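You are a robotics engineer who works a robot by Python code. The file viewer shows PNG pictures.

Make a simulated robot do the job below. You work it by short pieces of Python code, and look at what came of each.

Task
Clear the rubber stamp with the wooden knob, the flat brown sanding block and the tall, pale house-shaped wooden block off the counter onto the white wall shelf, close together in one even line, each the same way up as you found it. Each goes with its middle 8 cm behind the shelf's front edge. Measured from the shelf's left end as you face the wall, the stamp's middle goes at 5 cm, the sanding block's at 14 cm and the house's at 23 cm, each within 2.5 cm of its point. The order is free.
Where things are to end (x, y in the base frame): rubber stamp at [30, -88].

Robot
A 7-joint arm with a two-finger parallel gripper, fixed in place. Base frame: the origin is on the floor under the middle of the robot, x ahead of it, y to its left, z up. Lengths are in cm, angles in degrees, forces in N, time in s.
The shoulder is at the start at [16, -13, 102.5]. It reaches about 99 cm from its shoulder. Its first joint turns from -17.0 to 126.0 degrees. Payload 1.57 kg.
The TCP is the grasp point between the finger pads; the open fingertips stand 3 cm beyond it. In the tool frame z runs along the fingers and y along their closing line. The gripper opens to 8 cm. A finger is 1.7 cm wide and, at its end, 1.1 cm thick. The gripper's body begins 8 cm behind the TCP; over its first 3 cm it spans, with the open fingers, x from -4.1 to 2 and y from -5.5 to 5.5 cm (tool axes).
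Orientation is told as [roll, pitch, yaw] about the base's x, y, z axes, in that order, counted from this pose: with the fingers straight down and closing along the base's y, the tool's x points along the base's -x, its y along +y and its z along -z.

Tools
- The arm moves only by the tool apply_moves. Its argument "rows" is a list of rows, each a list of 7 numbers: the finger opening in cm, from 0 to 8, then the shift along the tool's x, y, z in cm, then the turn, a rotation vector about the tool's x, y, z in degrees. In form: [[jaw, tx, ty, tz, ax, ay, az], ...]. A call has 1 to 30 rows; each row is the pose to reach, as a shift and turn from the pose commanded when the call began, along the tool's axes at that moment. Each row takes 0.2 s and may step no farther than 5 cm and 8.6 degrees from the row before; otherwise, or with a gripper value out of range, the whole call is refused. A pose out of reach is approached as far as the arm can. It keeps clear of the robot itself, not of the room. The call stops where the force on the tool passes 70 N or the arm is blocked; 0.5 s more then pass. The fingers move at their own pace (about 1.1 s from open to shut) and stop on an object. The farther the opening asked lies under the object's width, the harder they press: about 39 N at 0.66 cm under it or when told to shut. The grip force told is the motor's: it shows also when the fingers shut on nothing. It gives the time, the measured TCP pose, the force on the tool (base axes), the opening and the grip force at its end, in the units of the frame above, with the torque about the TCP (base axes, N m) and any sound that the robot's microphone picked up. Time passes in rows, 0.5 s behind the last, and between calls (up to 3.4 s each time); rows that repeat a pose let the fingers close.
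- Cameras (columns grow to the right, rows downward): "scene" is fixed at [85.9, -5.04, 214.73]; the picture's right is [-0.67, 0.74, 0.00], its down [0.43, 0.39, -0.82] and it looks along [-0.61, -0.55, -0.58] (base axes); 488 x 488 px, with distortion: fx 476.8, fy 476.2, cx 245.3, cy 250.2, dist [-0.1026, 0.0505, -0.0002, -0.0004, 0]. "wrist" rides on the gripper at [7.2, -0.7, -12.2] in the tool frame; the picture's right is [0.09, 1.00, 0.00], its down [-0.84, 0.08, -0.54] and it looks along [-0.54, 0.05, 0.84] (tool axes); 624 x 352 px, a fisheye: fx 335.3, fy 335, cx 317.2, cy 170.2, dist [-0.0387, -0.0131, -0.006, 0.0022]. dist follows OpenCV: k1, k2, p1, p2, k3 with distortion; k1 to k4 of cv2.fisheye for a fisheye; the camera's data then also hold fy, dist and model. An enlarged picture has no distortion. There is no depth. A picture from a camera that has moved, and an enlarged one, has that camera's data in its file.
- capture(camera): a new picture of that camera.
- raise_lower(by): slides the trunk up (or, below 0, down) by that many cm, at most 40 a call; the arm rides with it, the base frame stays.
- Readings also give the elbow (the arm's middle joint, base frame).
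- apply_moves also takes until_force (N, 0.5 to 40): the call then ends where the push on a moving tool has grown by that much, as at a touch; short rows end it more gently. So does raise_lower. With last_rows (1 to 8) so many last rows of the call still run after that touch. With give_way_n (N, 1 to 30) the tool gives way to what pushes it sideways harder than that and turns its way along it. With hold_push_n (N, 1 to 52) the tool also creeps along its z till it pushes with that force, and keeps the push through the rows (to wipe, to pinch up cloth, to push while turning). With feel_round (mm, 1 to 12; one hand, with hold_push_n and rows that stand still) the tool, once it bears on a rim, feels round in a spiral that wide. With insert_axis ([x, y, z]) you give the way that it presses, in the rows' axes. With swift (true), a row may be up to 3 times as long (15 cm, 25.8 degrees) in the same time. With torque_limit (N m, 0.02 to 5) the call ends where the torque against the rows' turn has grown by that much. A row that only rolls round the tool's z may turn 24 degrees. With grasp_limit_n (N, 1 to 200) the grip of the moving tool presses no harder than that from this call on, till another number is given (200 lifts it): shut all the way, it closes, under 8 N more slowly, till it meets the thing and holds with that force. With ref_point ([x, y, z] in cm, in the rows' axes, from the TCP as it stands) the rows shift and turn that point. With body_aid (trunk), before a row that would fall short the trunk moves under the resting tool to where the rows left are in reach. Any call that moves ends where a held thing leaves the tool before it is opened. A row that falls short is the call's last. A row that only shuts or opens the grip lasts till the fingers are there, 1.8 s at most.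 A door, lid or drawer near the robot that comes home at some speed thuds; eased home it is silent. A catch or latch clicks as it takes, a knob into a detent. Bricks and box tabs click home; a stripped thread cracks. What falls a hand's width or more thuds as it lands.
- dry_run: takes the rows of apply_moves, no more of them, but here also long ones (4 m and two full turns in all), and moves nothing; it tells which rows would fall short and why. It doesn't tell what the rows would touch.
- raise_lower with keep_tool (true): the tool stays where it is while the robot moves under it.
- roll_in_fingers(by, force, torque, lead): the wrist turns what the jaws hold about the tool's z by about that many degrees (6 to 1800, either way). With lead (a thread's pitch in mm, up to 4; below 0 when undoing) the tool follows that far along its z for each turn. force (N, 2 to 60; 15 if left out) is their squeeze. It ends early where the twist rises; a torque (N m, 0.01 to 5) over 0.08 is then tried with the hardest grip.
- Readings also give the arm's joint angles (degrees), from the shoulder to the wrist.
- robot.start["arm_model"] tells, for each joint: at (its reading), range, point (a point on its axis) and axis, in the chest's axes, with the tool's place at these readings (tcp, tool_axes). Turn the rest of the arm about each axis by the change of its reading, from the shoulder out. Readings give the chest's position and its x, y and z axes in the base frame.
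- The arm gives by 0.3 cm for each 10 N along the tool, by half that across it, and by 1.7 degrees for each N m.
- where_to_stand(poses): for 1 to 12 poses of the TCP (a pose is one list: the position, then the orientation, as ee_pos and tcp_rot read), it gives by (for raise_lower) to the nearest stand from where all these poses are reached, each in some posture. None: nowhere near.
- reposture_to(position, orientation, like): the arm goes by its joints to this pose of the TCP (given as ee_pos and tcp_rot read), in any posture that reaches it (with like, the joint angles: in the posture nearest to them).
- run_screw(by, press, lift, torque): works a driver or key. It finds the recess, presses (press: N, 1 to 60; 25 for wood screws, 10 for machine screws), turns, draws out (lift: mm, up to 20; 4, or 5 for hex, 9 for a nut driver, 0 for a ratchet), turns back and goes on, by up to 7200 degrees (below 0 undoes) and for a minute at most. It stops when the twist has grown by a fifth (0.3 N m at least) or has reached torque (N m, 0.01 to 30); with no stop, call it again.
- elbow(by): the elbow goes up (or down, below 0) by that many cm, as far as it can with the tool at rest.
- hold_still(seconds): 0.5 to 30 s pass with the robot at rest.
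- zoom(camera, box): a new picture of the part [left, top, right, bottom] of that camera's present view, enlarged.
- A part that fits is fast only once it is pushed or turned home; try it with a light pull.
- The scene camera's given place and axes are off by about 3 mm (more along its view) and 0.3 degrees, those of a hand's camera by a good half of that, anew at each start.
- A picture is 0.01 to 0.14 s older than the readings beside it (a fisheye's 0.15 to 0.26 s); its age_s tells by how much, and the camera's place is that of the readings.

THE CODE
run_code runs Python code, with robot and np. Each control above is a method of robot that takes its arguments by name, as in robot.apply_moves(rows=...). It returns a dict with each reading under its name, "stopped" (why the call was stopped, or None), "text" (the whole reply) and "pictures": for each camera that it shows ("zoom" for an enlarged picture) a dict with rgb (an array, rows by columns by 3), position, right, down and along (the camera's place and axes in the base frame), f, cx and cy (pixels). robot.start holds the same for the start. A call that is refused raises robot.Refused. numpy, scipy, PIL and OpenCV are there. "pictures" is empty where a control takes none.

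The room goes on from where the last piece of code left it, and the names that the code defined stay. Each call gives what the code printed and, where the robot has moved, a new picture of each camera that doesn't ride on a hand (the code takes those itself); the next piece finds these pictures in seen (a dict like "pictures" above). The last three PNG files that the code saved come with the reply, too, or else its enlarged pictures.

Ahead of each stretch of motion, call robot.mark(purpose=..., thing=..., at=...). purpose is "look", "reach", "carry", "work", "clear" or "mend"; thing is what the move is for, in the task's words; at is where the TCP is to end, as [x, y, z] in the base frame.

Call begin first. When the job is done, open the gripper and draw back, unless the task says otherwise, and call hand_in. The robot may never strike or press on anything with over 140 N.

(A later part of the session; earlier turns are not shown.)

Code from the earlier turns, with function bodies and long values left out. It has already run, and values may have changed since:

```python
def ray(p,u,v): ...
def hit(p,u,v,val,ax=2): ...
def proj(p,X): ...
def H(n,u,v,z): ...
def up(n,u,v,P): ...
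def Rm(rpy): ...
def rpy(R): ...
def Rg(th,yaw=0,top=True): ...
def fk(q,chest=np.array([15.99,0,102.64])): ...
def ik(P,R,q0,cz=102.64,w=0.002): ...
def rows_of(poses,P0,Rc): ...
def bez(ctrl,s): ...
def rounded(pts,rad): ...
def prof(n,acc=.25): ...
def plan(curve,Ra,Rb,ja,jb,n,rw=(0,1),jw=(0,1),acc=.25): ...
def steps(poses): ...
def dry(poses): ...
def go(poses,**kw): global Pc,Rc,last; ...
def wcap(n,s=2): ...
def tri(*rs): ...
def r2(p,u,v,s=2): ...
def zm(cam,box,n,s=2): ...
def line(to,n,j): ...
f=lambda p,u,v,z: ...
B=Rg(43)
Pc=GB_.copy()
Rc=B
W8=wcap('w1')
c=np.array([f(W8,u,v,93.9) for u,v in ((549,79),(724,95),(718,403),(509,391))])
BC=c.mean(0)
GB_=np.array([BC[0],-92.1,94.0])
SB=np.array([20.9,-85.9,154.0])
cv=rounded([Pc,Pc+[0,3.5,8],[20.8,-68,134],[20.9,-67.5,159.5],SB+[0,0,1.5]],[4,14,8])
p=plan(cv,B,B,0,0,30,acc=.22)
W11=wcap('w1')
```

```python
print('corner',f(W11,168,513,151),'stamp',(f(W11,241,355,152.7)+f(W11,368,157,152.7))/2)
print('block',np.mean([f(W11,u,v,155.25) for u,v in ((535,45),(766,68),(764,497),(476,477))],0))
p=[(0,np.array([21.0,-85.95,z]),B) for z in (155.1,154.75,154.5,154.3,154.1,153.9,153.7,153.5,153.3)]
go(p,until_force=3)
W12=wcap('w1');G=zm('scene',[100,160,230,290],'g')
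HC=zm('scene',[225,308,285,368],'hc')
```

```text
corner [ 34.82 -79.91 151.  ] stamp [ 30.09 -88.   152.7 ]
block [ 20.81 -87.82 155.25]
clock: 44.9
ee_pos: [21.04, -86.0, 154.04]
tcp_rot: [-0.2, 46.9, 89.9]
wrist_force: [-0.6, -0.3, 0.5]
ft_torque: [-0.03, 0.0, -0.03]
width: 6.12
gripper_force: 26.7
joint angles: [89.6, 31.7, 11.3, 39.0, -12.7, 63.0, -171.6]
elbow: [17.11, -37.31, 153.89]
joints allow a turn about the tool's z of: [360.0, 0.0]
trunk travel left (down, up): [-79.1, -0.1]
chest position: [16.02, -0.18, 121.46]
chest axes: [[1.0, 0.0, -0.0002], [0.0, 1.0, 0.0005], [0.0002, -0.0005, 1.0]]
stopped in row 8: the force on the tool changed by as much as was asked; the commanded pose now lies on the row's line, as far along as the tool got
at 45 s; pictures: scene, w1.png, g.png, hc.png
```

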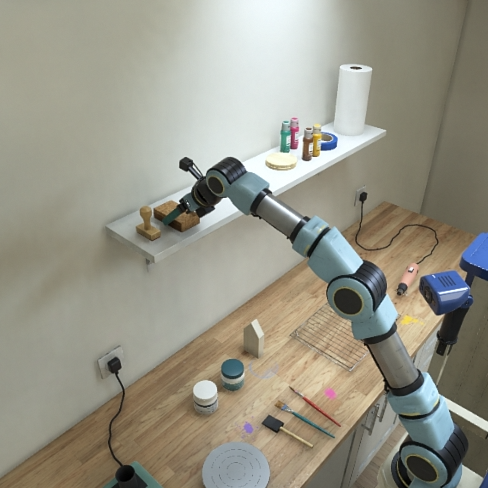

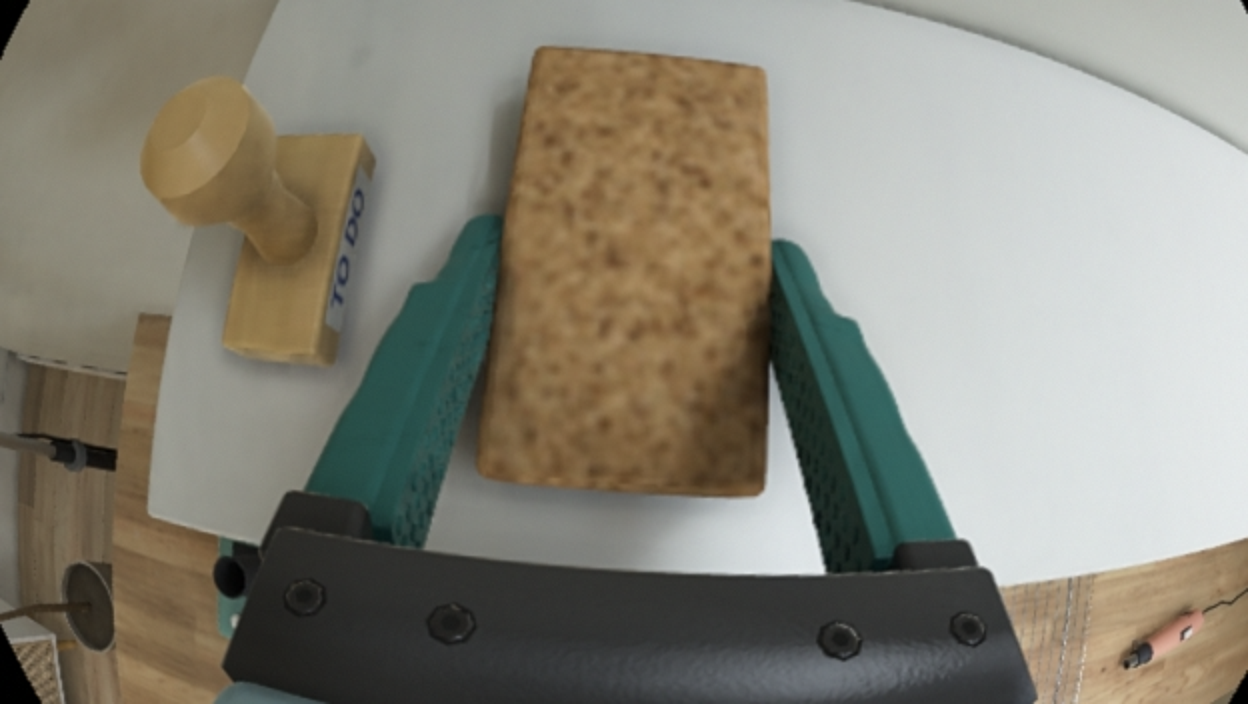

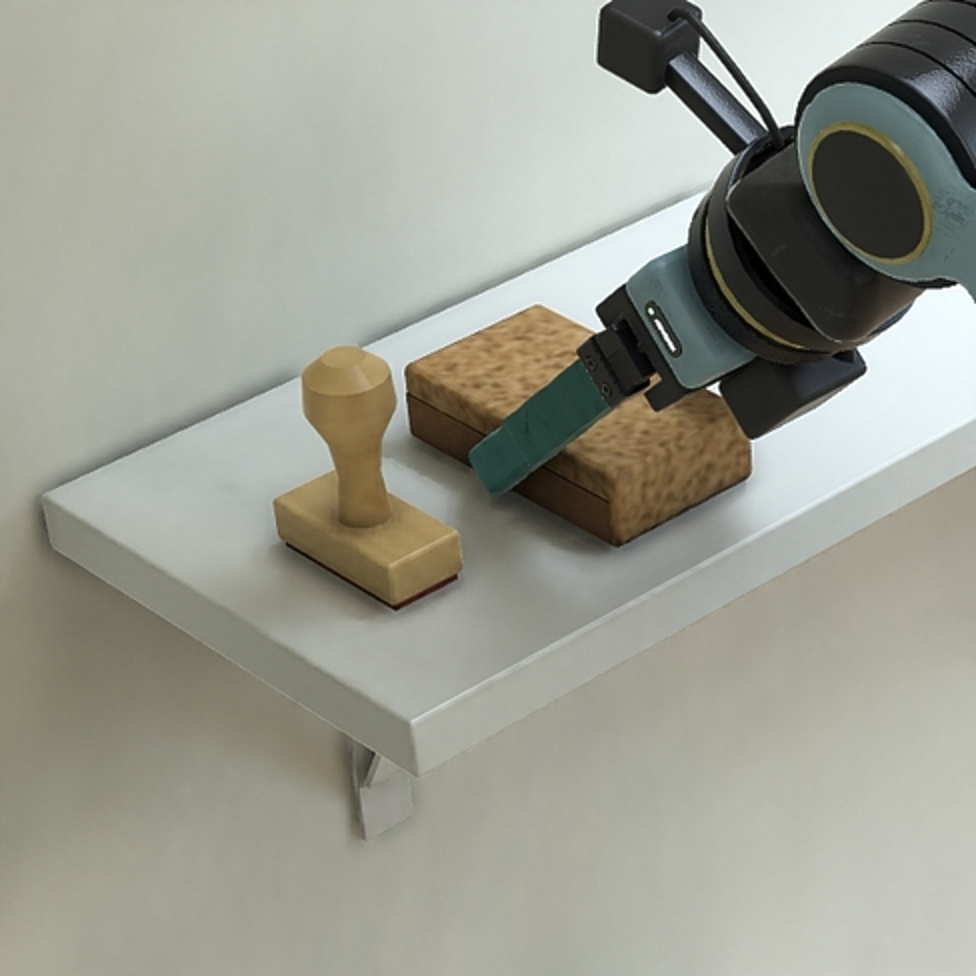

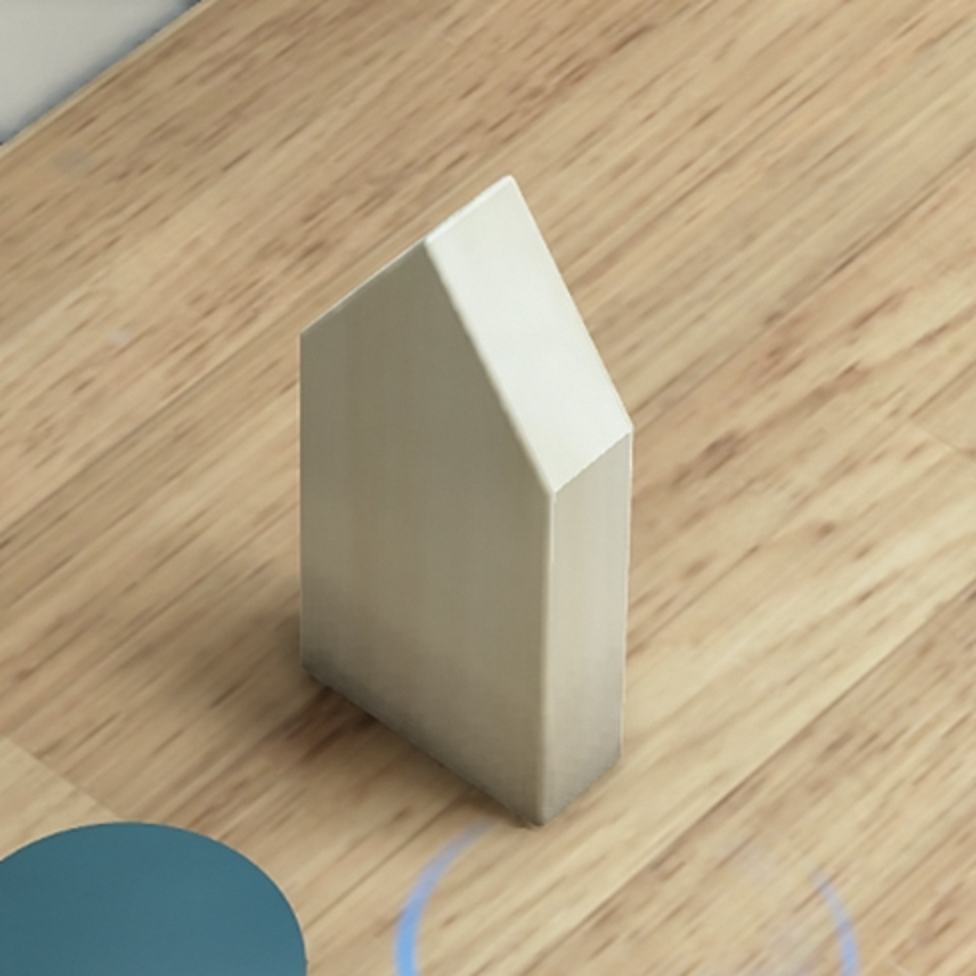

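```python
Pc=np.array([21.0,-85.95,154.05]);Rc=B
GH=np.array([-0.6,-79.3,98.8]);SH=np.array([11.95,-87.4,158.8])
for th in (15,20,25,30):
    C=Rg(th);M=Rg((th+43)/2)
    seq=[(8,[21,-81,158],B),(8,[20.5,-73.5,157.5],B),(8,[17,-70,148],B),(6,[7,-69,127],M),(6,[0,-68,110],C),(6,[-.6,-71,103],C),(6,GH,C),(0,GH+[0,1,6],C),(0,[4,-73,122],C),(0,[8,-69.5,140],C),(0,[11,-69,155],C),(0,[11.9,-73,162],C),(0,[11.9,-80,162],C),(0,SH+[0,0,1.5],C),(0,SH,C),(6,SH+[0,16,3],C)]
    print(th,dry(seq))
    q=np.array(last['joint angles'])
    if th in (20,25):
        prev=(0,Pc,Rc)
        for s_ in seq:
            for k in (.34,.67,1): q,e=ik(np.array(prev[1])*(1-k)+np.array(s_[1])*k,s_[2],q,121.5)
            prev=s_;print('   ',np.array(s_[1]),q.round(0),round(e,2))
```

```text
15 would fall short: row 3, 4, 5 (row 3: joint 1, 7 at its end (1 is at the shoulder); short by 2.4 cm and 0.0 degrees; another posture of the arm reaches the last pose; with body_aid the robot looks for a place from which the rows are in reach)
20 would fall short: row 3, 4, 5 (row 3: joint 1, 7 at its end (1 is at the shoulder); short by 2.4 cm and 0.0 degrees; another posture of the arm reaches the last pose; with body_aid the robot looks for a place from which the rows are in reach)
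    [ 21 -81 158] [  90.   24.   12.   45.  -12.   65. -171.] 0.0
    [ 20.5 -73.5 157.5] [  93.   10.   12.   67.   -9.   57. -171.] 0.0
    [ 17 -70 148] [ 124.    2.   38.   92.   -8.   40. -172.] 1.06
    [  7 -69 127] [ -15.  -12. -115.  127.  -23.   -9. -172.] 2.13
    [  0 -68 110] [ -15.  -18. -133.  140.  -38.  -36. -172.] 13.49
    [ -0.6 -71.  103. ] [ -15.  -18. -133.  141.  -39.  -35. -172.] 20.7
    [ -0.6 -79.3  98.8] [ -15.  -18. -130.  138.  -36.  -30. -172.] 28.7
    [ -0.6 -78.3 104.8] [ -15.  -18. -128.  136.  -35.  -30. -172.] 23.5
    [  4 -73 122] [ -15.  -18. -121.  130.  -31.  -25. -172.] 8.18
    [  8.  -69.5 140. ] [ -15.    2. -119.  120.  -56.  -17. -128.] 0.0
    [ 11 -69 155] [  -3.   18. -120.  102. -109.  -33.  -61.] 0.0
    [ 11.9 -73.  162. ] [  19.   20. -102.   83. -118.  -41.  -45.] 0.0
    [ 11.9 -80.  162. ] [  43.   27.  -85.   71. -111.  -46.  -42.] 0.0
    [ 11.95 -87.4  160.3 ] [  59.   37.  -77.   56. -105.  -48.  -37.] 0.0
    [ 11.95 -87.4  158.8 ] [  57.   37.  -77.   60. -104.  -46.  -40.] 0.0
    [ 11.95 -71.4  161.8 ] [  16.   24. -110.   86. -110.  -46.  -49.] 0.0
25 would fall short: row 3, 4, 5 (row 3: joint 1, 7 at its end (1 is at the shoulder); short by 2.4 cm and 0.0 degrees; another posture of the arm reaches the last pose; with body_aid the robot looks for a place from which the rows are in reach)
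    [ 21 -81 158] [  90.   24.   12.   45.  -12.   65. -171.] 0.0
    [ 20.5 -73.5 157.5] [  93.   10.   12.   67.   -9.   57. -171.] 0.0
    [ 17 -70 148] [ 124.    2.   38.   92.   -8.   40. -172.] 1.06
    [  7 -69 127] [ 124.    9.   22.  125.  -47.  -11. -143.] 0.0
    [  0 -68 110] [ 114.   33.   -1.  132.  -29.  -52. -172.] 0.0
    [ -0.6 -71.  103. ] [ 110.   45.   -5.  125.  -27.  -58. -172.] 0.0
    [ -0.6 -79.3  98.8] [ 107.   55.   -3.  109.  -24.  -51. -170.] 0.0
    [ -0.6 -78.3 104.8] [ 108.   46.   -3.  113.  -26.  -47. -168.] 0.0
    [  4 -73 122] [ 107.   20.   -0.  124.  -30.  -32. -161.] 0.0
    [  8.  -69.5 140. ] [ 109.   -1.    7.  117.  -86.  -11. -100.] 0.0
    [ 11 -69 155] [ 124.   -6.   23.   98. -154.  -25.  -26.] 0.0
    [ 11.9 -73.  162. ] [  45.    3.  -54.   78. -164.  -36.  -15.] 0.02
    [ 11.9 -80.  162. ] [  61.   17.  -49.   65. -145.  -42.  -23.] 0.0
    [ 11.95 -87.4  160.3 ] [  73.   30.  -45.   48. -137.  -46.  -22.] 0.0
    [ 11.95 -87.4  158.8 ] [  71.   29.  -45.   53. -137.  -43.  -24.] 0.0
    [ 11.95 -71.4  161.8 ] [   9.   10.  -99.   82. -146.  -39.  -27.] 0.0
30 would fall short: row 3, 4, 5 (row 3: joint 1, 7 at its end (1 is at the shoulder); short by 2.4 cm and 0.0 degrees; another posture of the arm reaches the last pose; with body_aid the robot looks for a place from which the rows are in reach)
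at 45 s; pictures: scene
```

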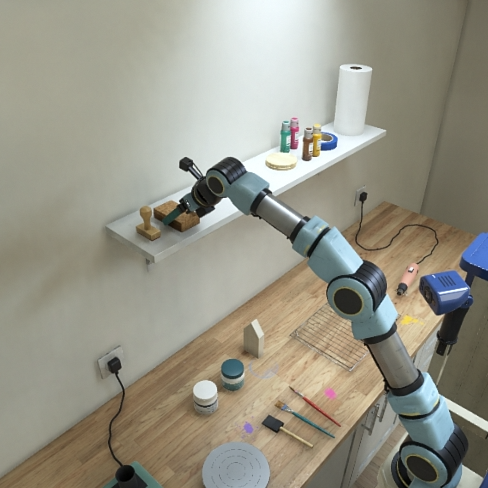

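```python
C=Rg(28)
E=np.array([21,-74,157.])
PREH=np.array([-.6,-71.5,103.5])
def sub(p,k): 
    return p[k-1:-1:k]+[p[-1]]
pE=plan(rounded([Pc,[21,-80.5,158.3],E],[4]),B,B,8,8,7,acc=.35)
for name,wp in (('a',[[20.5,-71.5,148],[16,-70.5,128],[3,-70,112]]),('b',[[21,-72,148],[18,-72,126],[4,-72,111]]),('c',[[21,-72,148],[19.5,-74,124],[5,-72,110]]),('d',[[20.5,-72.5,148],[12,-74,128],[3,-72,112]])):
  for rw in ((0,.4),(0,.7),(0,1)):
    pD=plan(rounded([E]+wp+[PREH],[6,12,6]),B,C,8,6,20,rw=rw,jw=(.3,.5))
    print(name,rw,dry(pE+pD))
```

```text
a (0, 0.4) every row is in reach
a (0, 0.7) every row is in reach
a (0, 1) every row is in reach
b (0, 0.4) every row is in reach
b (0, 0.7) every row is in reach
b (0, 1) every row is in reach
c (0, 0.4) every row is in reach
c (0, 0.7) every row is in reach
c (0, 1) every row is in reach
d (0, 0.4) every row is in reach
d (0, 0.7) every row is in reach
d (0, 1) every row is in reach
at 45 s; pictures: scene
```

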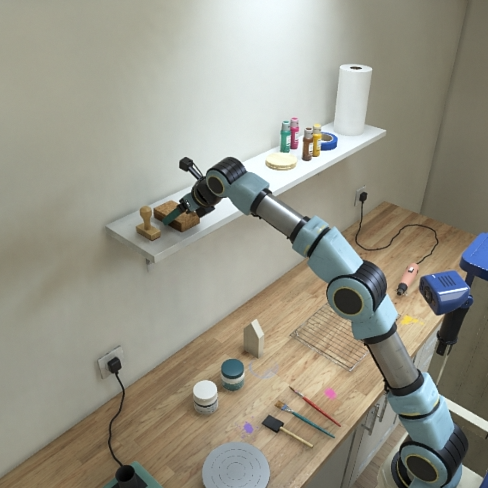

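```python
PREH=np.array([-.6,-70.5,103.5])
def simq(poses,q):
    Q=[np.array(q,float)];em=0
    for j,P,R in poses:
        q,e=ik(P,R,Q[-1],121.5);Q.append(q);em=max(em,e)
    return np.array(Q),em
cands={}
for name,wp in (('a',[[21,-72,148],[16,-71,128],[3,-69.5,112]]),('b',[[21.5,-72.5,148],[19,-72,127],[4,-69.5,111]]),('d',[[21,-72.5,148],[12,-73,128],[3,-69.5,112]])):
  for rw in ((0,.4),(0,1)):
    pD=plan(rounded([E]+wp+[PREH],[6,12,6]),B,C,8,6,20,rw=rw,jw=(.3,.5));cands[name,rw]=pD
    Q,em=simq(pE+pD,last['joint angles']);print(name,rw,np.abs(np.diff(Q,axis=0)).sum(0).round(0),np.abs(np.diff(Q,axis=0)).max(0).round(0),round(em,2),dry(pE+pD))
```

```text
a (0, 0.4) [ 85.  76.  59.  98.  72. 125.  64.] [40.  5. 43.  9. 23. 10. 22.] 0.01 every row is in reach
a (0, 1) [ 26.  69.  17.  96.  23. 117.  16.] [3. 5. 4. 8. 2. 7. 2.] 0.0 every row is in reach
b (0, 0.4) [ 51.  70.  60.  97. 158.  91. 159.] [25.  5. 26.  8. 75.  9. 73.] 11.77 every row is in reach
b (0, 1) [ 54.  70.  41.  97.  38. 124.  37.] [13.  5. 16.  7.  7.  8.  7.] 0.0 every row is in reach
d (0, 0.4) [ 28.  70.  17.  96.  23. 117.  16.] [4. 5. 6. 8. 2. 9. 2.] 0.0 every row is in reach
d (0, 1) [ 29.  67.  40.  94.  25. 117.   6.] [8. 5. 7. 7. 2. 7. 2.] 0.0 every row is in reach
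at 45 s; pictures: scene
```

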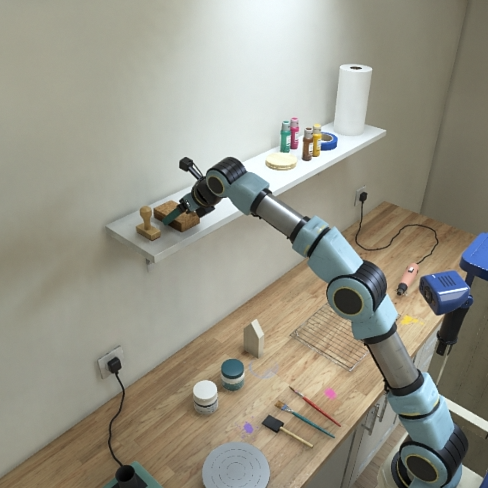

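```python
robot.mark(purpose='clear',thing='sanding block',at=list(map(float,E)))
r=go([(8,Pc,Rc)]+pE)
pD=cands['a',(0,1)];t=dry(pD);print(steps(pD),t)
if r['stopped'] is None and t.startswith('every'):
    robot.mark(purpose='reach',thing='house-shaped wooden block',at=list(map(float,GH)))
    go(pD)
W13=wcap('w1');G=zm('scene',[100,160,230,290],'g');HC=zm('scene',[215,300,315,400],'hc')
```

```text
clock: 47.5
ee_pos: [21.09, -73.98, 157.07]
tcp_rot: [-0.2, 46.9, 90.0]
wrist_force: [-0.3, -0.3, -0.7]
ft_torque: [-0.02, -0.01, 0.01]
width: 8.0
gripper_force: 0.0
joint angles: [92.8, 10.3, 11.8, 66.7, -9.4, 56.7, -170.3]
elbow: [16.2, -23.88, 160.54]
joints allow a turn about the tool's z of: [350.0, 0.0]
trunk travel left (down, up): [-79.1, -0.1]
chest position: [16.02, -0.16, 121.47]
chest axes: [[1.0, 0.0, -0.0002], [0.0, 1.0, 0.0003], [0.0002, -0.0003, 1.0]]
(np.float64(3.616795267141551), np.float64(0.9150552267751326)) every row is in reach
clock: 52.0
ee_pos: [-0.67, -70.47, 103.54]
tcp_rot: [0.1, 61.9, 90.1]
wrist_force: [-1.2, 0.7, -0.6]
ft_torque: [0.01, -0.03, 0.0]
width: 5.99
gripper_force: 0.1
joint angles: [95.0, 45.5, -22.3, 125.9, -30.4, -59.1, -158.4]
elbow: [11.8, -44.1, 147.42]
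joints allow a turn about the tool's z of: [350.0, -90.0]
trunk travel left (down, up): [-79.1, -0.1]
chest position: [16.0, -0.18, 121.47]
chest axes: [[1.0, 0.0, -0.0001], [0.0, 1.0, 0.0005], [0.0001, -0.0005, 1.0]]
at 52 s; pictures: scene, w1.png, g.png, hc.png
```

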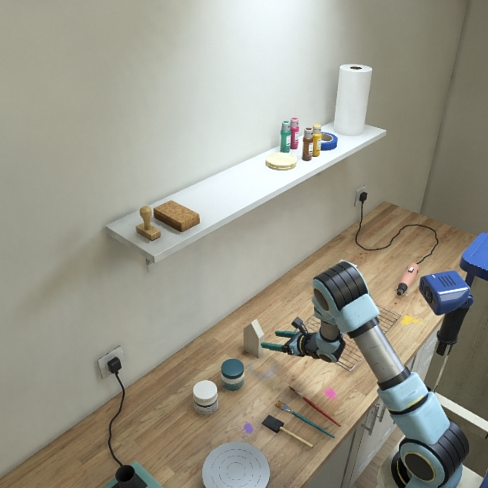

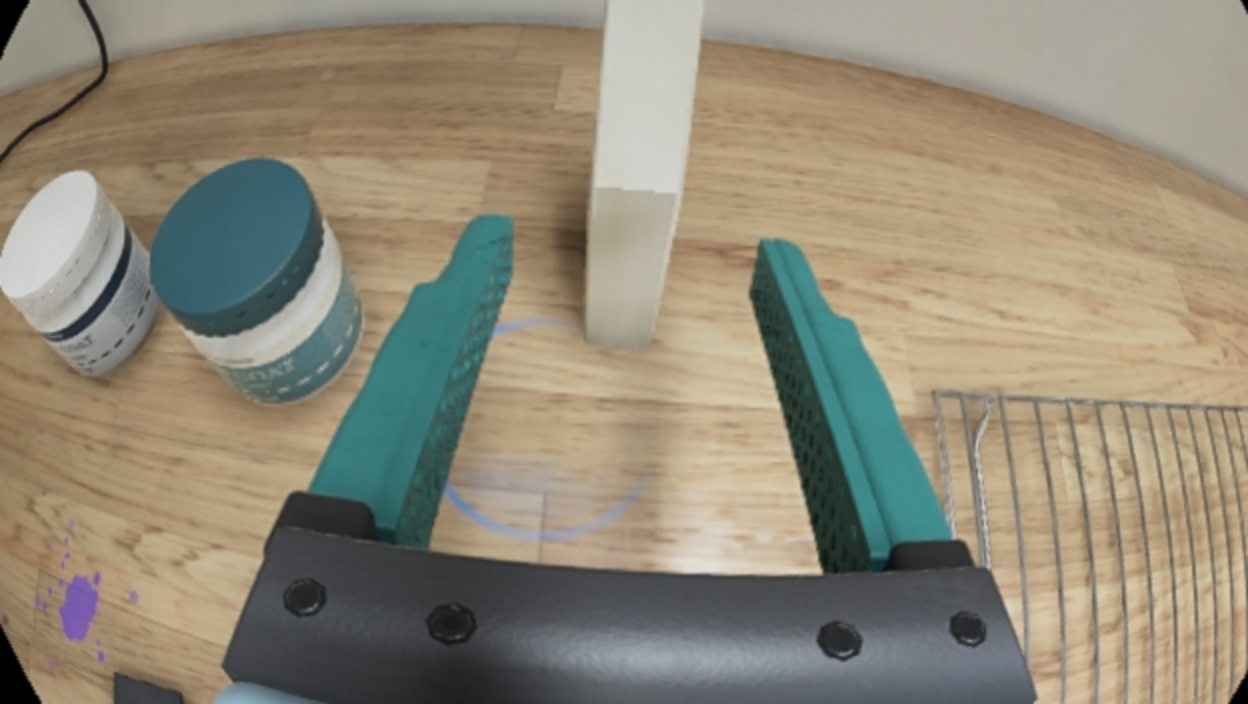

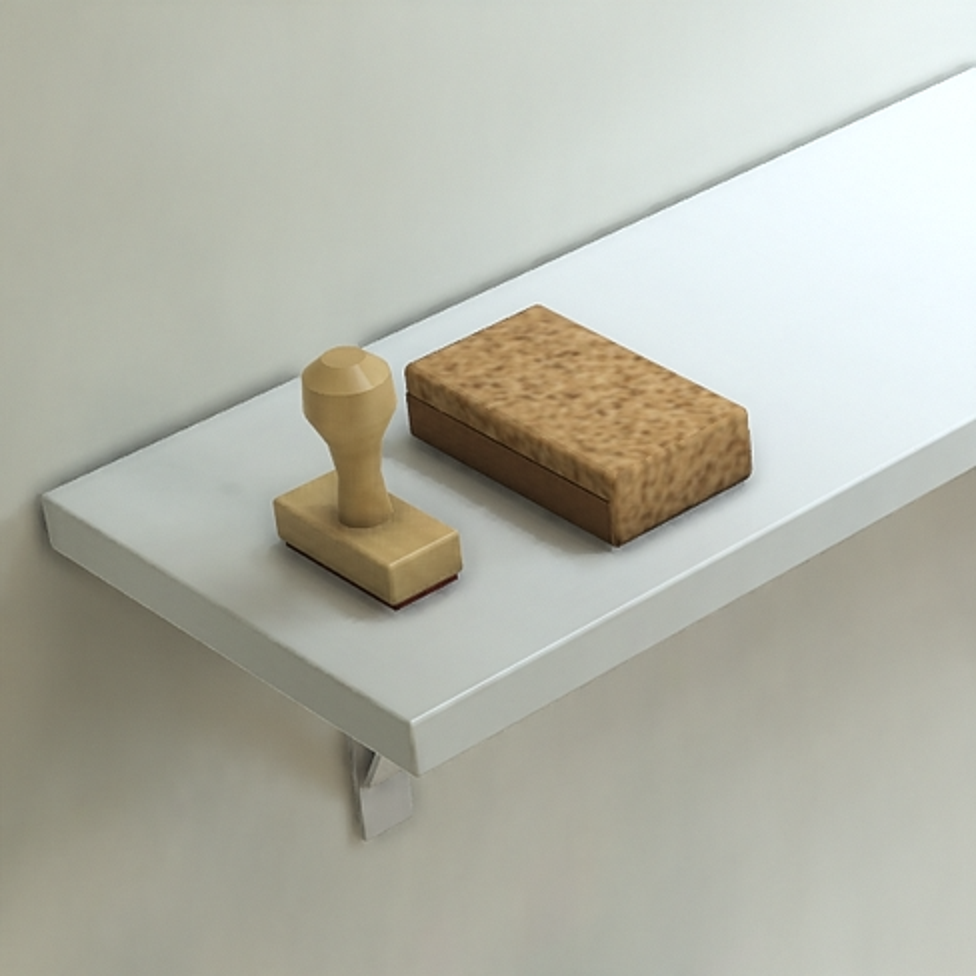

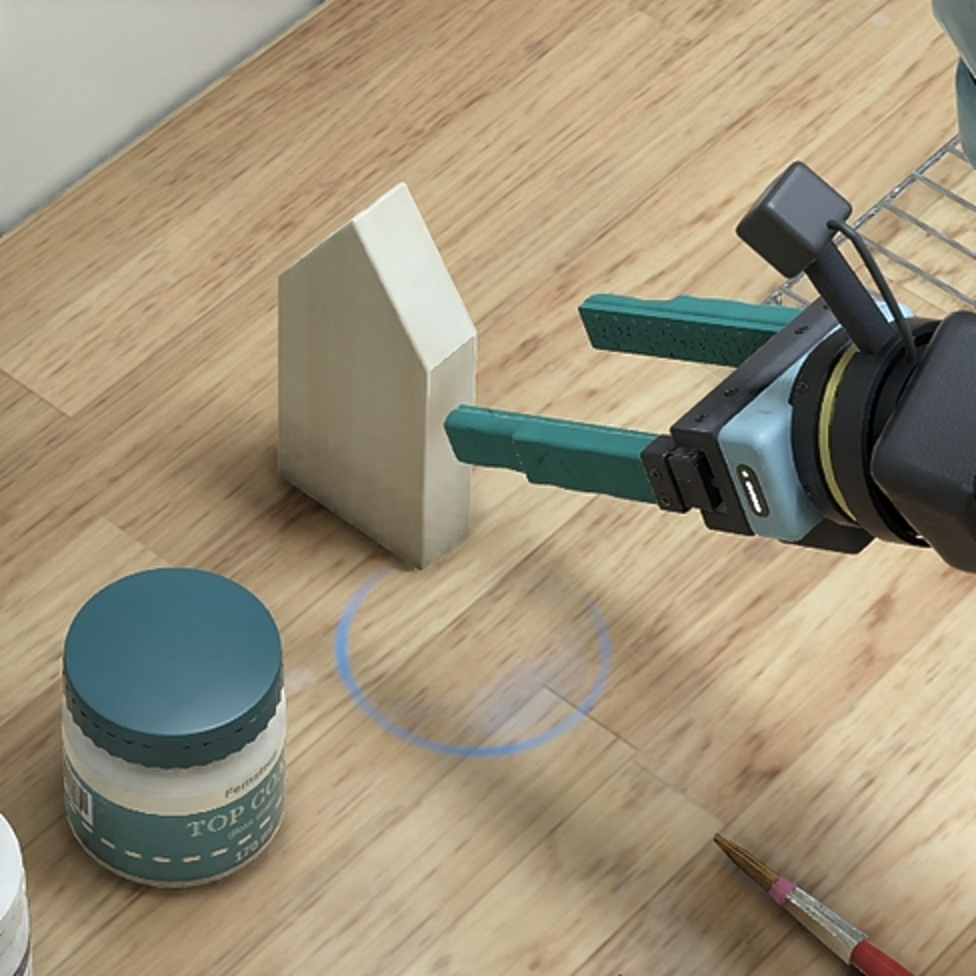

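```python
e1,e2=f(W13,591,186,101),f(W13,682,195,101);print(e1,e2,f(W13,585,345,91),f(W13,652,349,91))
GH=np.array([(e1[0]+e2[0])/2-.03,-79.3,98.8]);print(GH)
def carry(wp,n=27): return plan(rounded([GH,GH+[0,1,7]]+wp+[SH+[0,0,1.5]],[4,14,9]),C,C,0,0,n,acc=.22)
opts={'a':[[7,-70,138],[11.5,-69.5,164.5]],'b':[[5,-70.5,138],[8,-70,164.5]],'c':[[3,-70.5,138],[5,-70,164.5]]}
for k,wp in opts.items():
    pc=carry(wp);Q,em=simq([(6,GH,C)]+pc,last['joint angles'])
    print(k,dry([(6,GH,C)]+pc+[(0,SH,C),(6,SH+[0,13,4],C)]),np.abs(np.diff(Q,axis=0)).sum(0).round(0),np.abs(np.diff(Q,axis=0)).max(0).round(0),round(em,2),Q[-1].round(0))
print(np.array([q[1] for q in carry(opts['b'])]))
```

```text
[  0.6  -76.21 101.  ] [ -2.06 -76.17 101.  ] [  0.59 -76.41  91.  ] [ -2.21 -76.47  91.  ]
[ -0.76 -79.3   98.8 ]
a every row is in reach [115. 103. 113. 107. 154.  84. 149.] [59. 10. 60. 17. 25.  7. 26.] 1.17 [  80.   30.  -31.   43. -150.  -50.  -15.]
b every row is in reach [ 15.  98.  21. 105. 140.  77. 148.] [ 4. 10.  4. 17. 20.  7. 21.] 0.0 [  88.   28.  -14.   43. -164.  -48.  -10.]
c every row is in reach [ 13.  96.  14. 104. 139.  71. 148.] [ 2. 10.  3. 17. 18.  7. 18.] 0.0 [  87.   28.  -15.   43. -163.  -48.  -10.]
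[[ -0.76 -79.23  99.27]
 [ -0.76 -79.04 100.64]
 [ -0.75 -78.72 102.81]
 [ -0.6  -78.24 105.62]
 [ -0.21 -77.56 108.85]
 [  0.4  -76.74 112.26]
 [  1.01 -75.91 115.68]
 [  1.62 -75.08 119.11]
 [  2.23 -74.25 122.54]
 [  2.85 -73.42 125.97]
 [  3.44 -72.68 129.42]
 [  4.   -72.02 132.89]
 [  4.54 -71.47 136.39]
 [  5.05 -71.01 139.9 ]
 [  5.54 -70.66 143.43]
 [  5.99 -70.41 146.97]
 [  6.42 -70.27 150.52]
 [  6.82 -70.2  154.07]
 [  7.26 -70.26 157.62]
 [  7.93 -71.4  160.91]
 [  8.87 -74.25 162.69]
 [  9.74 -77.68 162.62]
 [ 10.46 -80.84 161.88]
 [ 11.08 -83.55 161.23]
 [ 11.55 -85.64 160.72]
 [ 11.85 -86.95 160.41]
 [ 11.95 -87.4  160.3 ]]
at 52 s; pictures: scene
```

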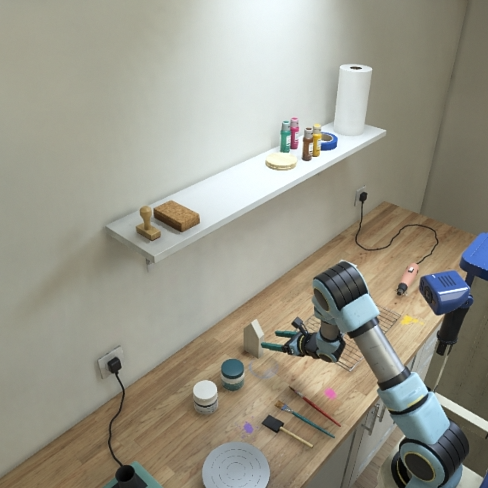

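```python
p=plan(np.array([Pc,GH]),C,C,6,6,8,acc=.4)
go(p)
W14=wcap('w1');HC=zm('scene',[215,300,315,400],'hc')
```

```text
clock: 53.9
ee_pos: [-0.84, -79.41, 98.75]
tcp_rot: [0.0, 61.9, 90.1]
wrist_force: [0.5, 0.3, 0.5]
ft_torque: [-0.02, 0.0, -0.02]
width: 5.99
gripper_force: 0.1
joint angles: [94.6, 55.9, -19.7, 108.6, -27.5, -52.0, -154.6]
elbow: [12.07, -48.39, 140.79]
joints allow a turn about the tool's z of: [360.0, -90.0]
trunk travel left (down, up): [-79.1, -0.1]
chest position: [16.0, -0.2, 121.49]
chest axes: [[1.0, 0.0, -0.0001], [0.0, 1.0, 0.0006], [0.0001, -0.0006, 1.0]]
at 54 s; pictures: scene, w1.png, hc.png
```

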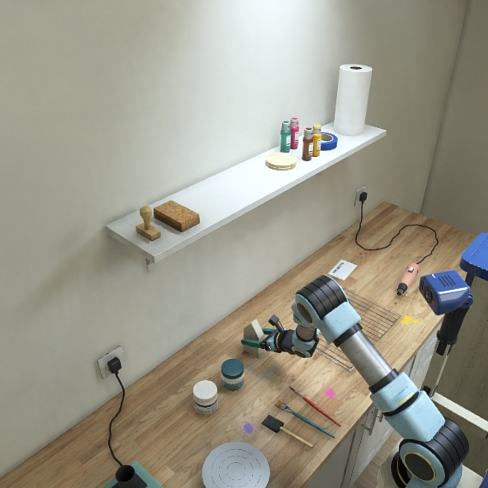

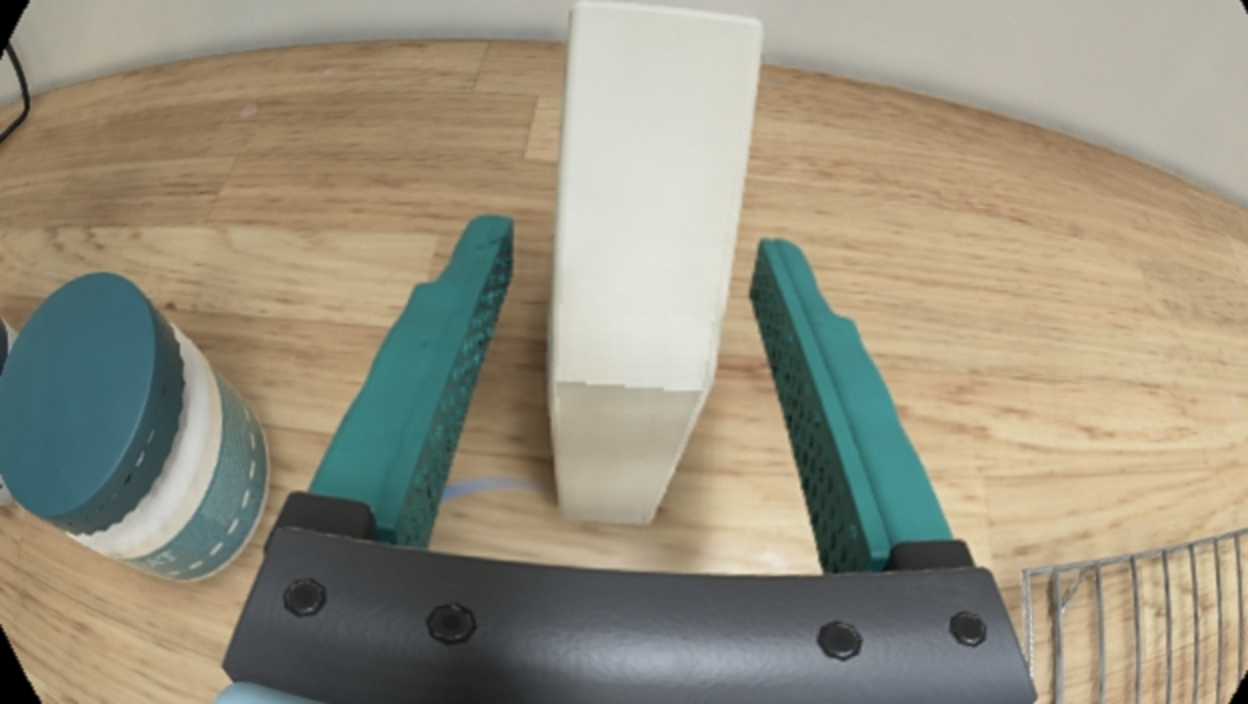

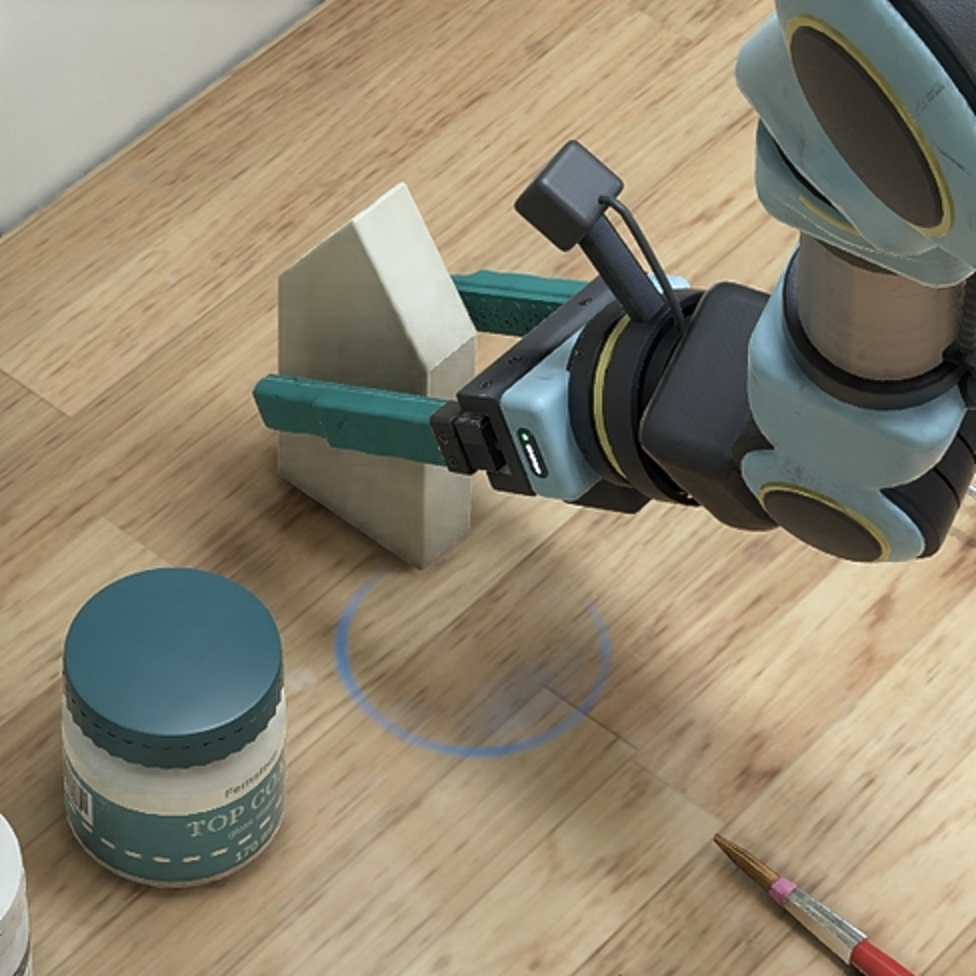

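```python
r=go([(0,Pc,Rc)],grasp_limit_n=30)
W15=wcap('w0')
SH=np.array([12.0,-87.5,158.8])
pc=carry([[4,-70.5,138],[6.5,-70,164.5]],29);t=dry(pc);print(steps(pc),t)
if 2.2<r['width']<3.1 and t.startswith('every'):
    robot.mark(purpose='carry',thing='house-shaped wooden block',at=list(map(float,SH)))
    go(pc)
W16=wcap('w1');G=zm('scene',[100,140,250,290],'g')
```

```text
clock: 55.5
ee_pos: [-0.82, -79.4, 98.8]
tcp_rot: [0.2, 61.9, 90.1]
wrist_force: [-0.1, -0.4, 0.1]
mean force: [-0.08, 0.08, 0.27]
ft_torque: [0.0, -0.02, 0.0]
width: 2.77
gripper_force: 27.4
joint angles: [94.4, 55.8, -19.8, 108.6, -27.7, -51.7, -154.5]
elbow: [11.82, -48.27, 141.56]
joints allow a turn about the tool's z of: [360.0, -90.0]
trunk travel left (down, up): [-79.1, -0.1]
chest position: [16.0, -0.19, 121.49]
chest axes: [[1.0, 0.0, -0.0001], [0.0, 1.0, 0.0006], [0.0001, -0.0006, 1.0]]
(np.float64(3.346228434632303), np.float64(0.0)) every row is in reach
clock: 61.8
ee_pos: [12.02, -87.68, 160.35]
tcp_rot: [0.1, 62.1, 90.1]
wrist_force: [1.2, -0.3, -0.7]
ft_torque: [0.01, -0.02, 0.02]
width: 2.76
gripper_force: 26.7
joint angles: [79.6, 30.5, -33.9, 41.8, -147.4, -50.6, -15.8]
elbow: [18.45, -36.63, 154.57]
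joints allow a turn about the tool's z of: [190.0, -160.0]
trunk travel left (down, up): [-79.1, -0.1]
chest position: [16.01, -0.19, 121.45]
chest axes: [[1.0, 0.0001, -0.0002], [-0.0001, 1.0, 0.0006], [0.0002, -0.0006, 1.0]]
at 62 s; pictures: scene, w0.png, w1.png, g.png
```

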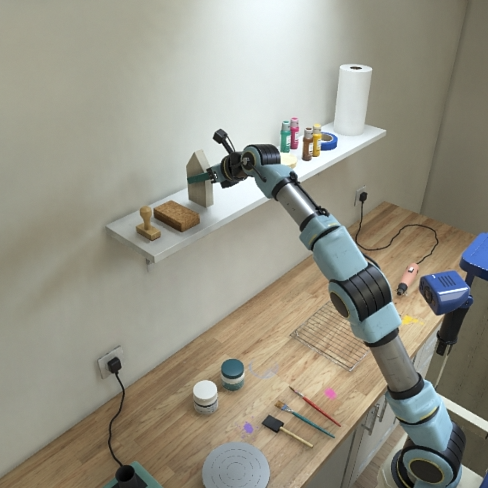

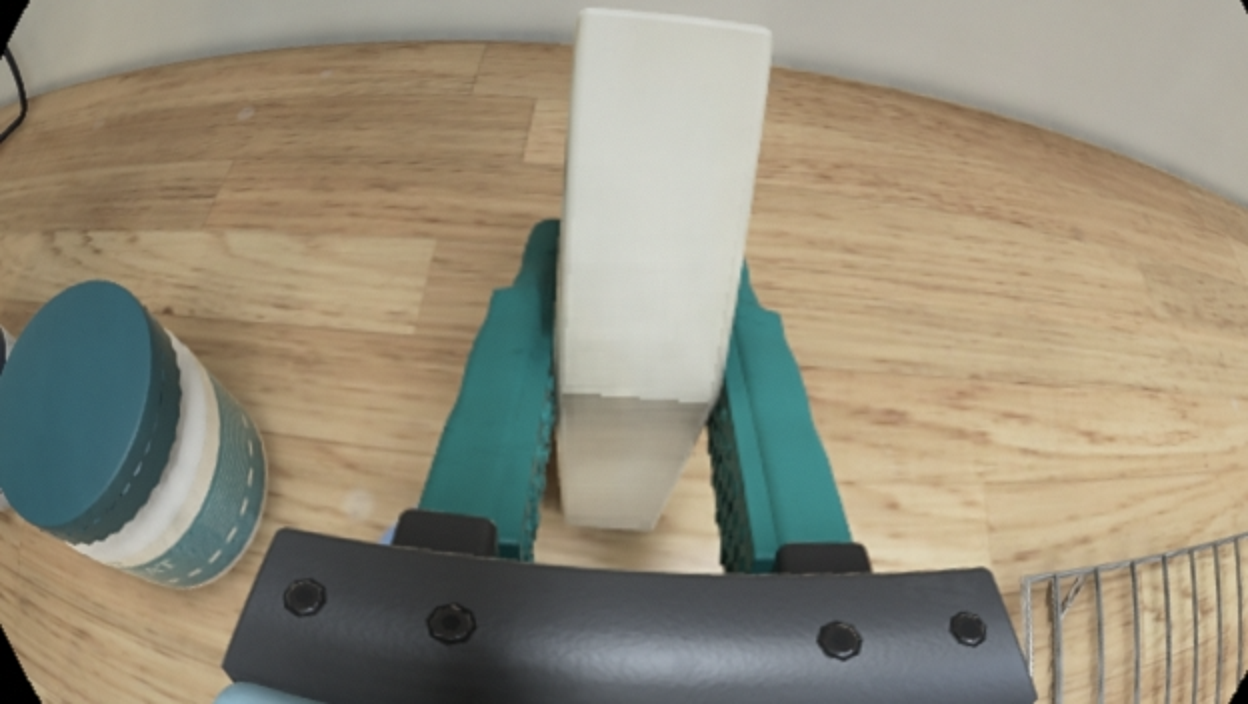

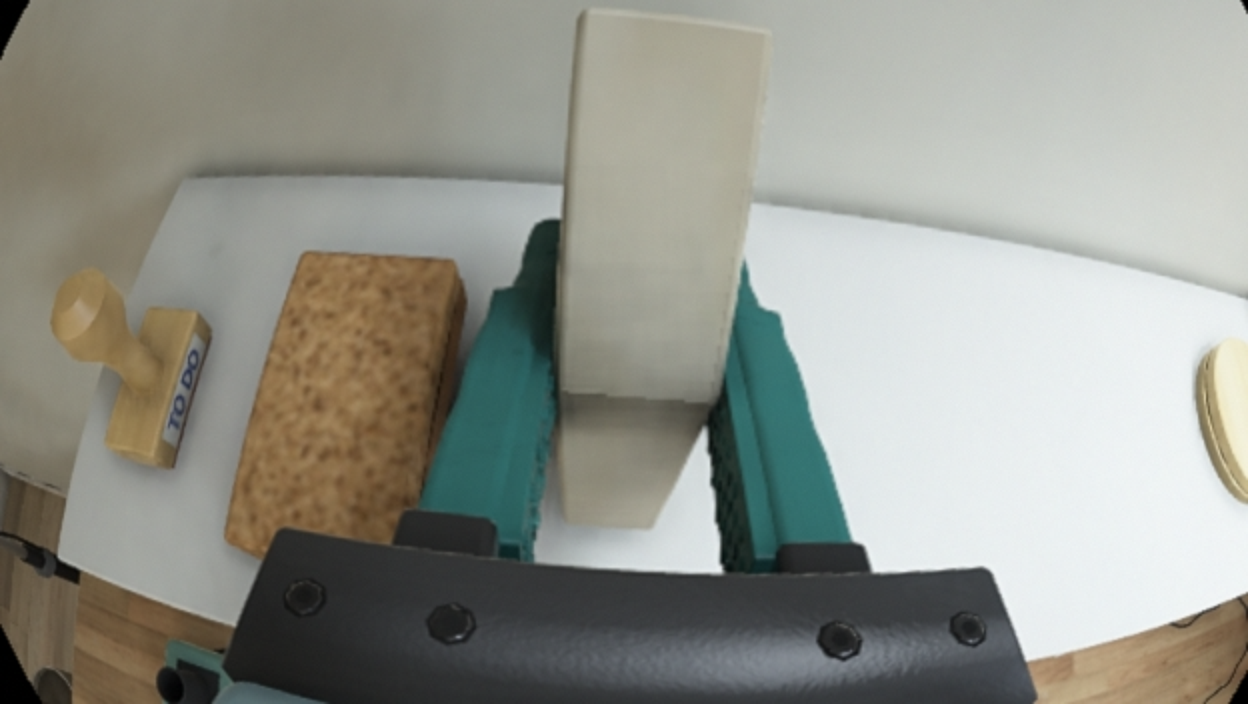

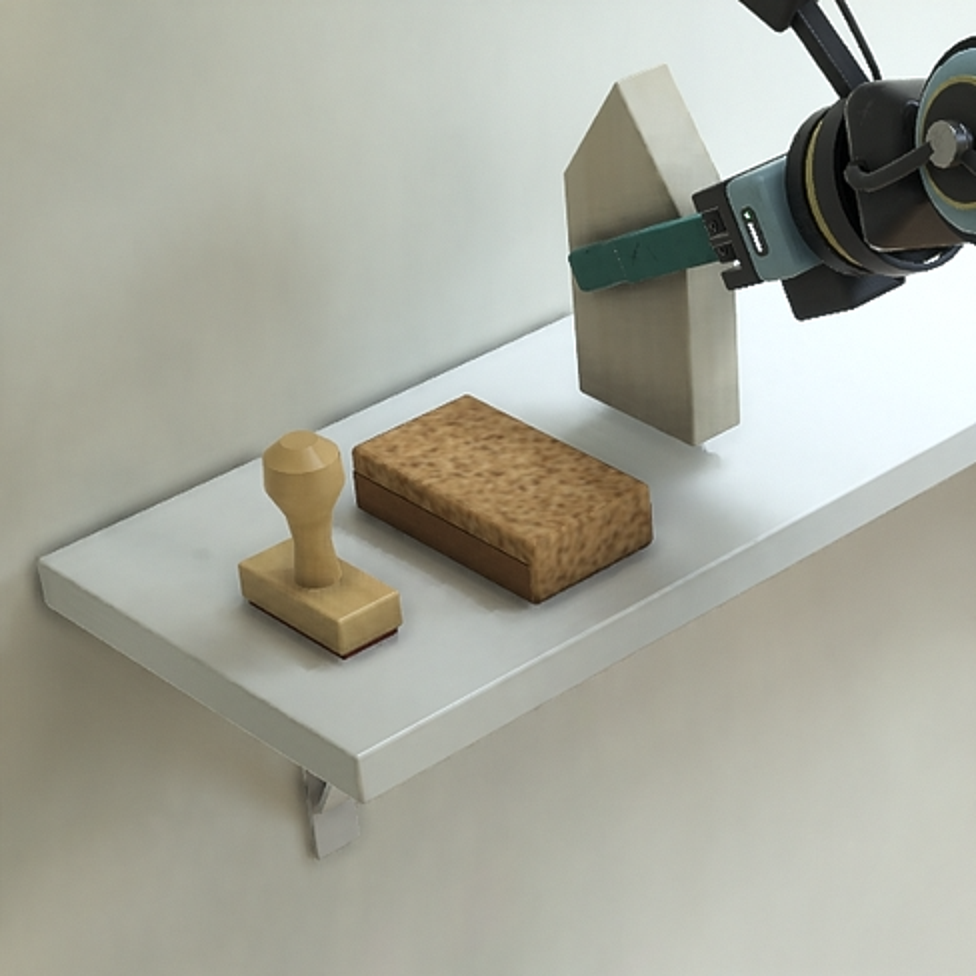

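```python
p=[(0,np.array([12.0,-87.4,z]),C) for z in (159.9,159.5,159.2,158.95,158.75,158.55,158.35,158.15,157.95)]
go(p,until_force=3)
W17=wcap('w1');G=zm('scene',[100,140,250,290],'g')
```

```text
clock: 63.7
ee_pos: [11.98, -87.46, 158.93]
tcp_rot: [0.1, 62.2, 90.1]
wrist_force: [0.1, -0.5, 0.1]
ft_torque: [0.0, 0.0, -0.01]
width: 2.76
gripper_force: 27.2
joint angles: [75.9, 29.3, -38.4, 47.7, -143.8, -47.6, -19.1]
elbow: [18.95, -35.46, 155.26]
joints allow a turn about the tool's z of: [200.0, -160.0]
trunk travel left (down, up): [-79.0, 0.0]
chest position: [16.1, -0.04, 121.43]
chest axes: [[1.0, 0.0, -0.0002], [0.0, 1.0, 0.0005], [0.0002, -0.0005, 1.0]]
stopped in row 7: the force on the tool changed by as much as was asked; the commanded pose now lies on the row's line, as far along as the tool got
at 64 s; pictures: scene, w1.png, g.png
```

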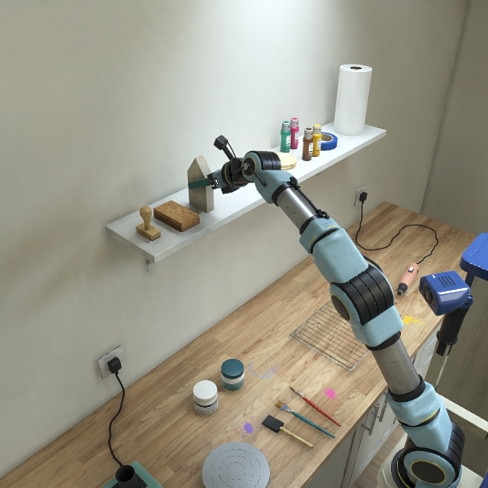

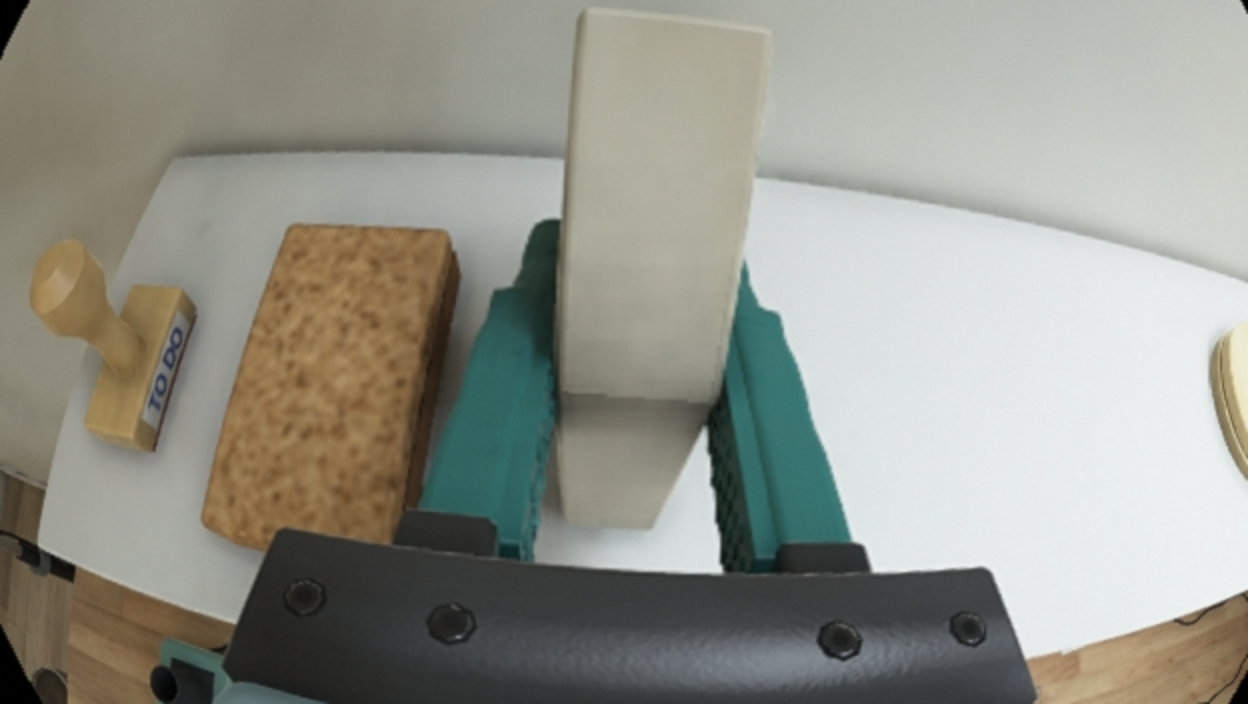

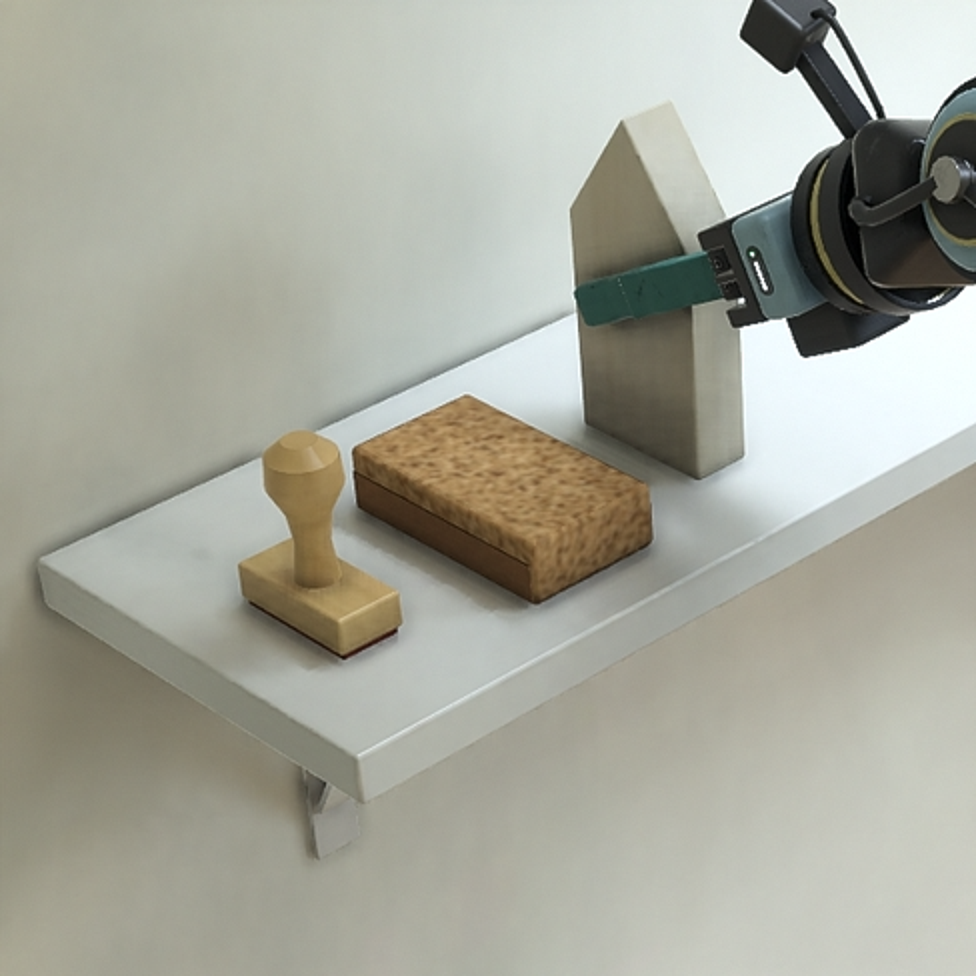

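```python
Pc=np.array([12.0,-87.4,158.9]);Rc=C
E=np.array([11.5,-71,162.])
p=[(7,Pc,Rc)]+plan(np.array([Pc,E]),C,C,7,8,8,acc=.4,jw=(0,.01))
t=dry(p);print(steps(p),t)
if t.startswith('every'):
    robot.mark(purpose='clear',thing='house-shaped wooden block',at=list(map(float,E)))
    go(p)
W18=wcap('w1');G=zm('scene',[100,140,250,290],'g');Zf=zm('scene',[150,300,290,440],'zf',1)
```

```text
(np.float64(2.9232173734436064), np.float64(1.4041315499772016e-15)) every row is in reach
clock: 67.2
ee_pos: [11.44, -71.15, 162.19]
tcp_rot: [0.1, 62.0, 90.1]
wrist_force: [0.7, -0.1, -1.0]
ft_torque: [-0.01, 0.0, 0.02]
width: 8.02
gripper_force: 0.1
joint angles: [21.1, 2.2, -78.7, 78.0, -165.0, -40.6, -14.2]
elbow: [17.0, -17.45, 161.71]
joints allow a turn about the tool's z of: [210.0, -150.0]
trunk travel left (down, up): [-79.0, 0.0]
chest position: [16.1, 0.0, 121.45]
chest axes: [[1.0, 0.0, -0.0002], [0.0, 1.0, 0.0001], [0.0002, -0.0001, 1.0]]
at 67 s; pictures: scene, w1.png, g.png, zf.png
```

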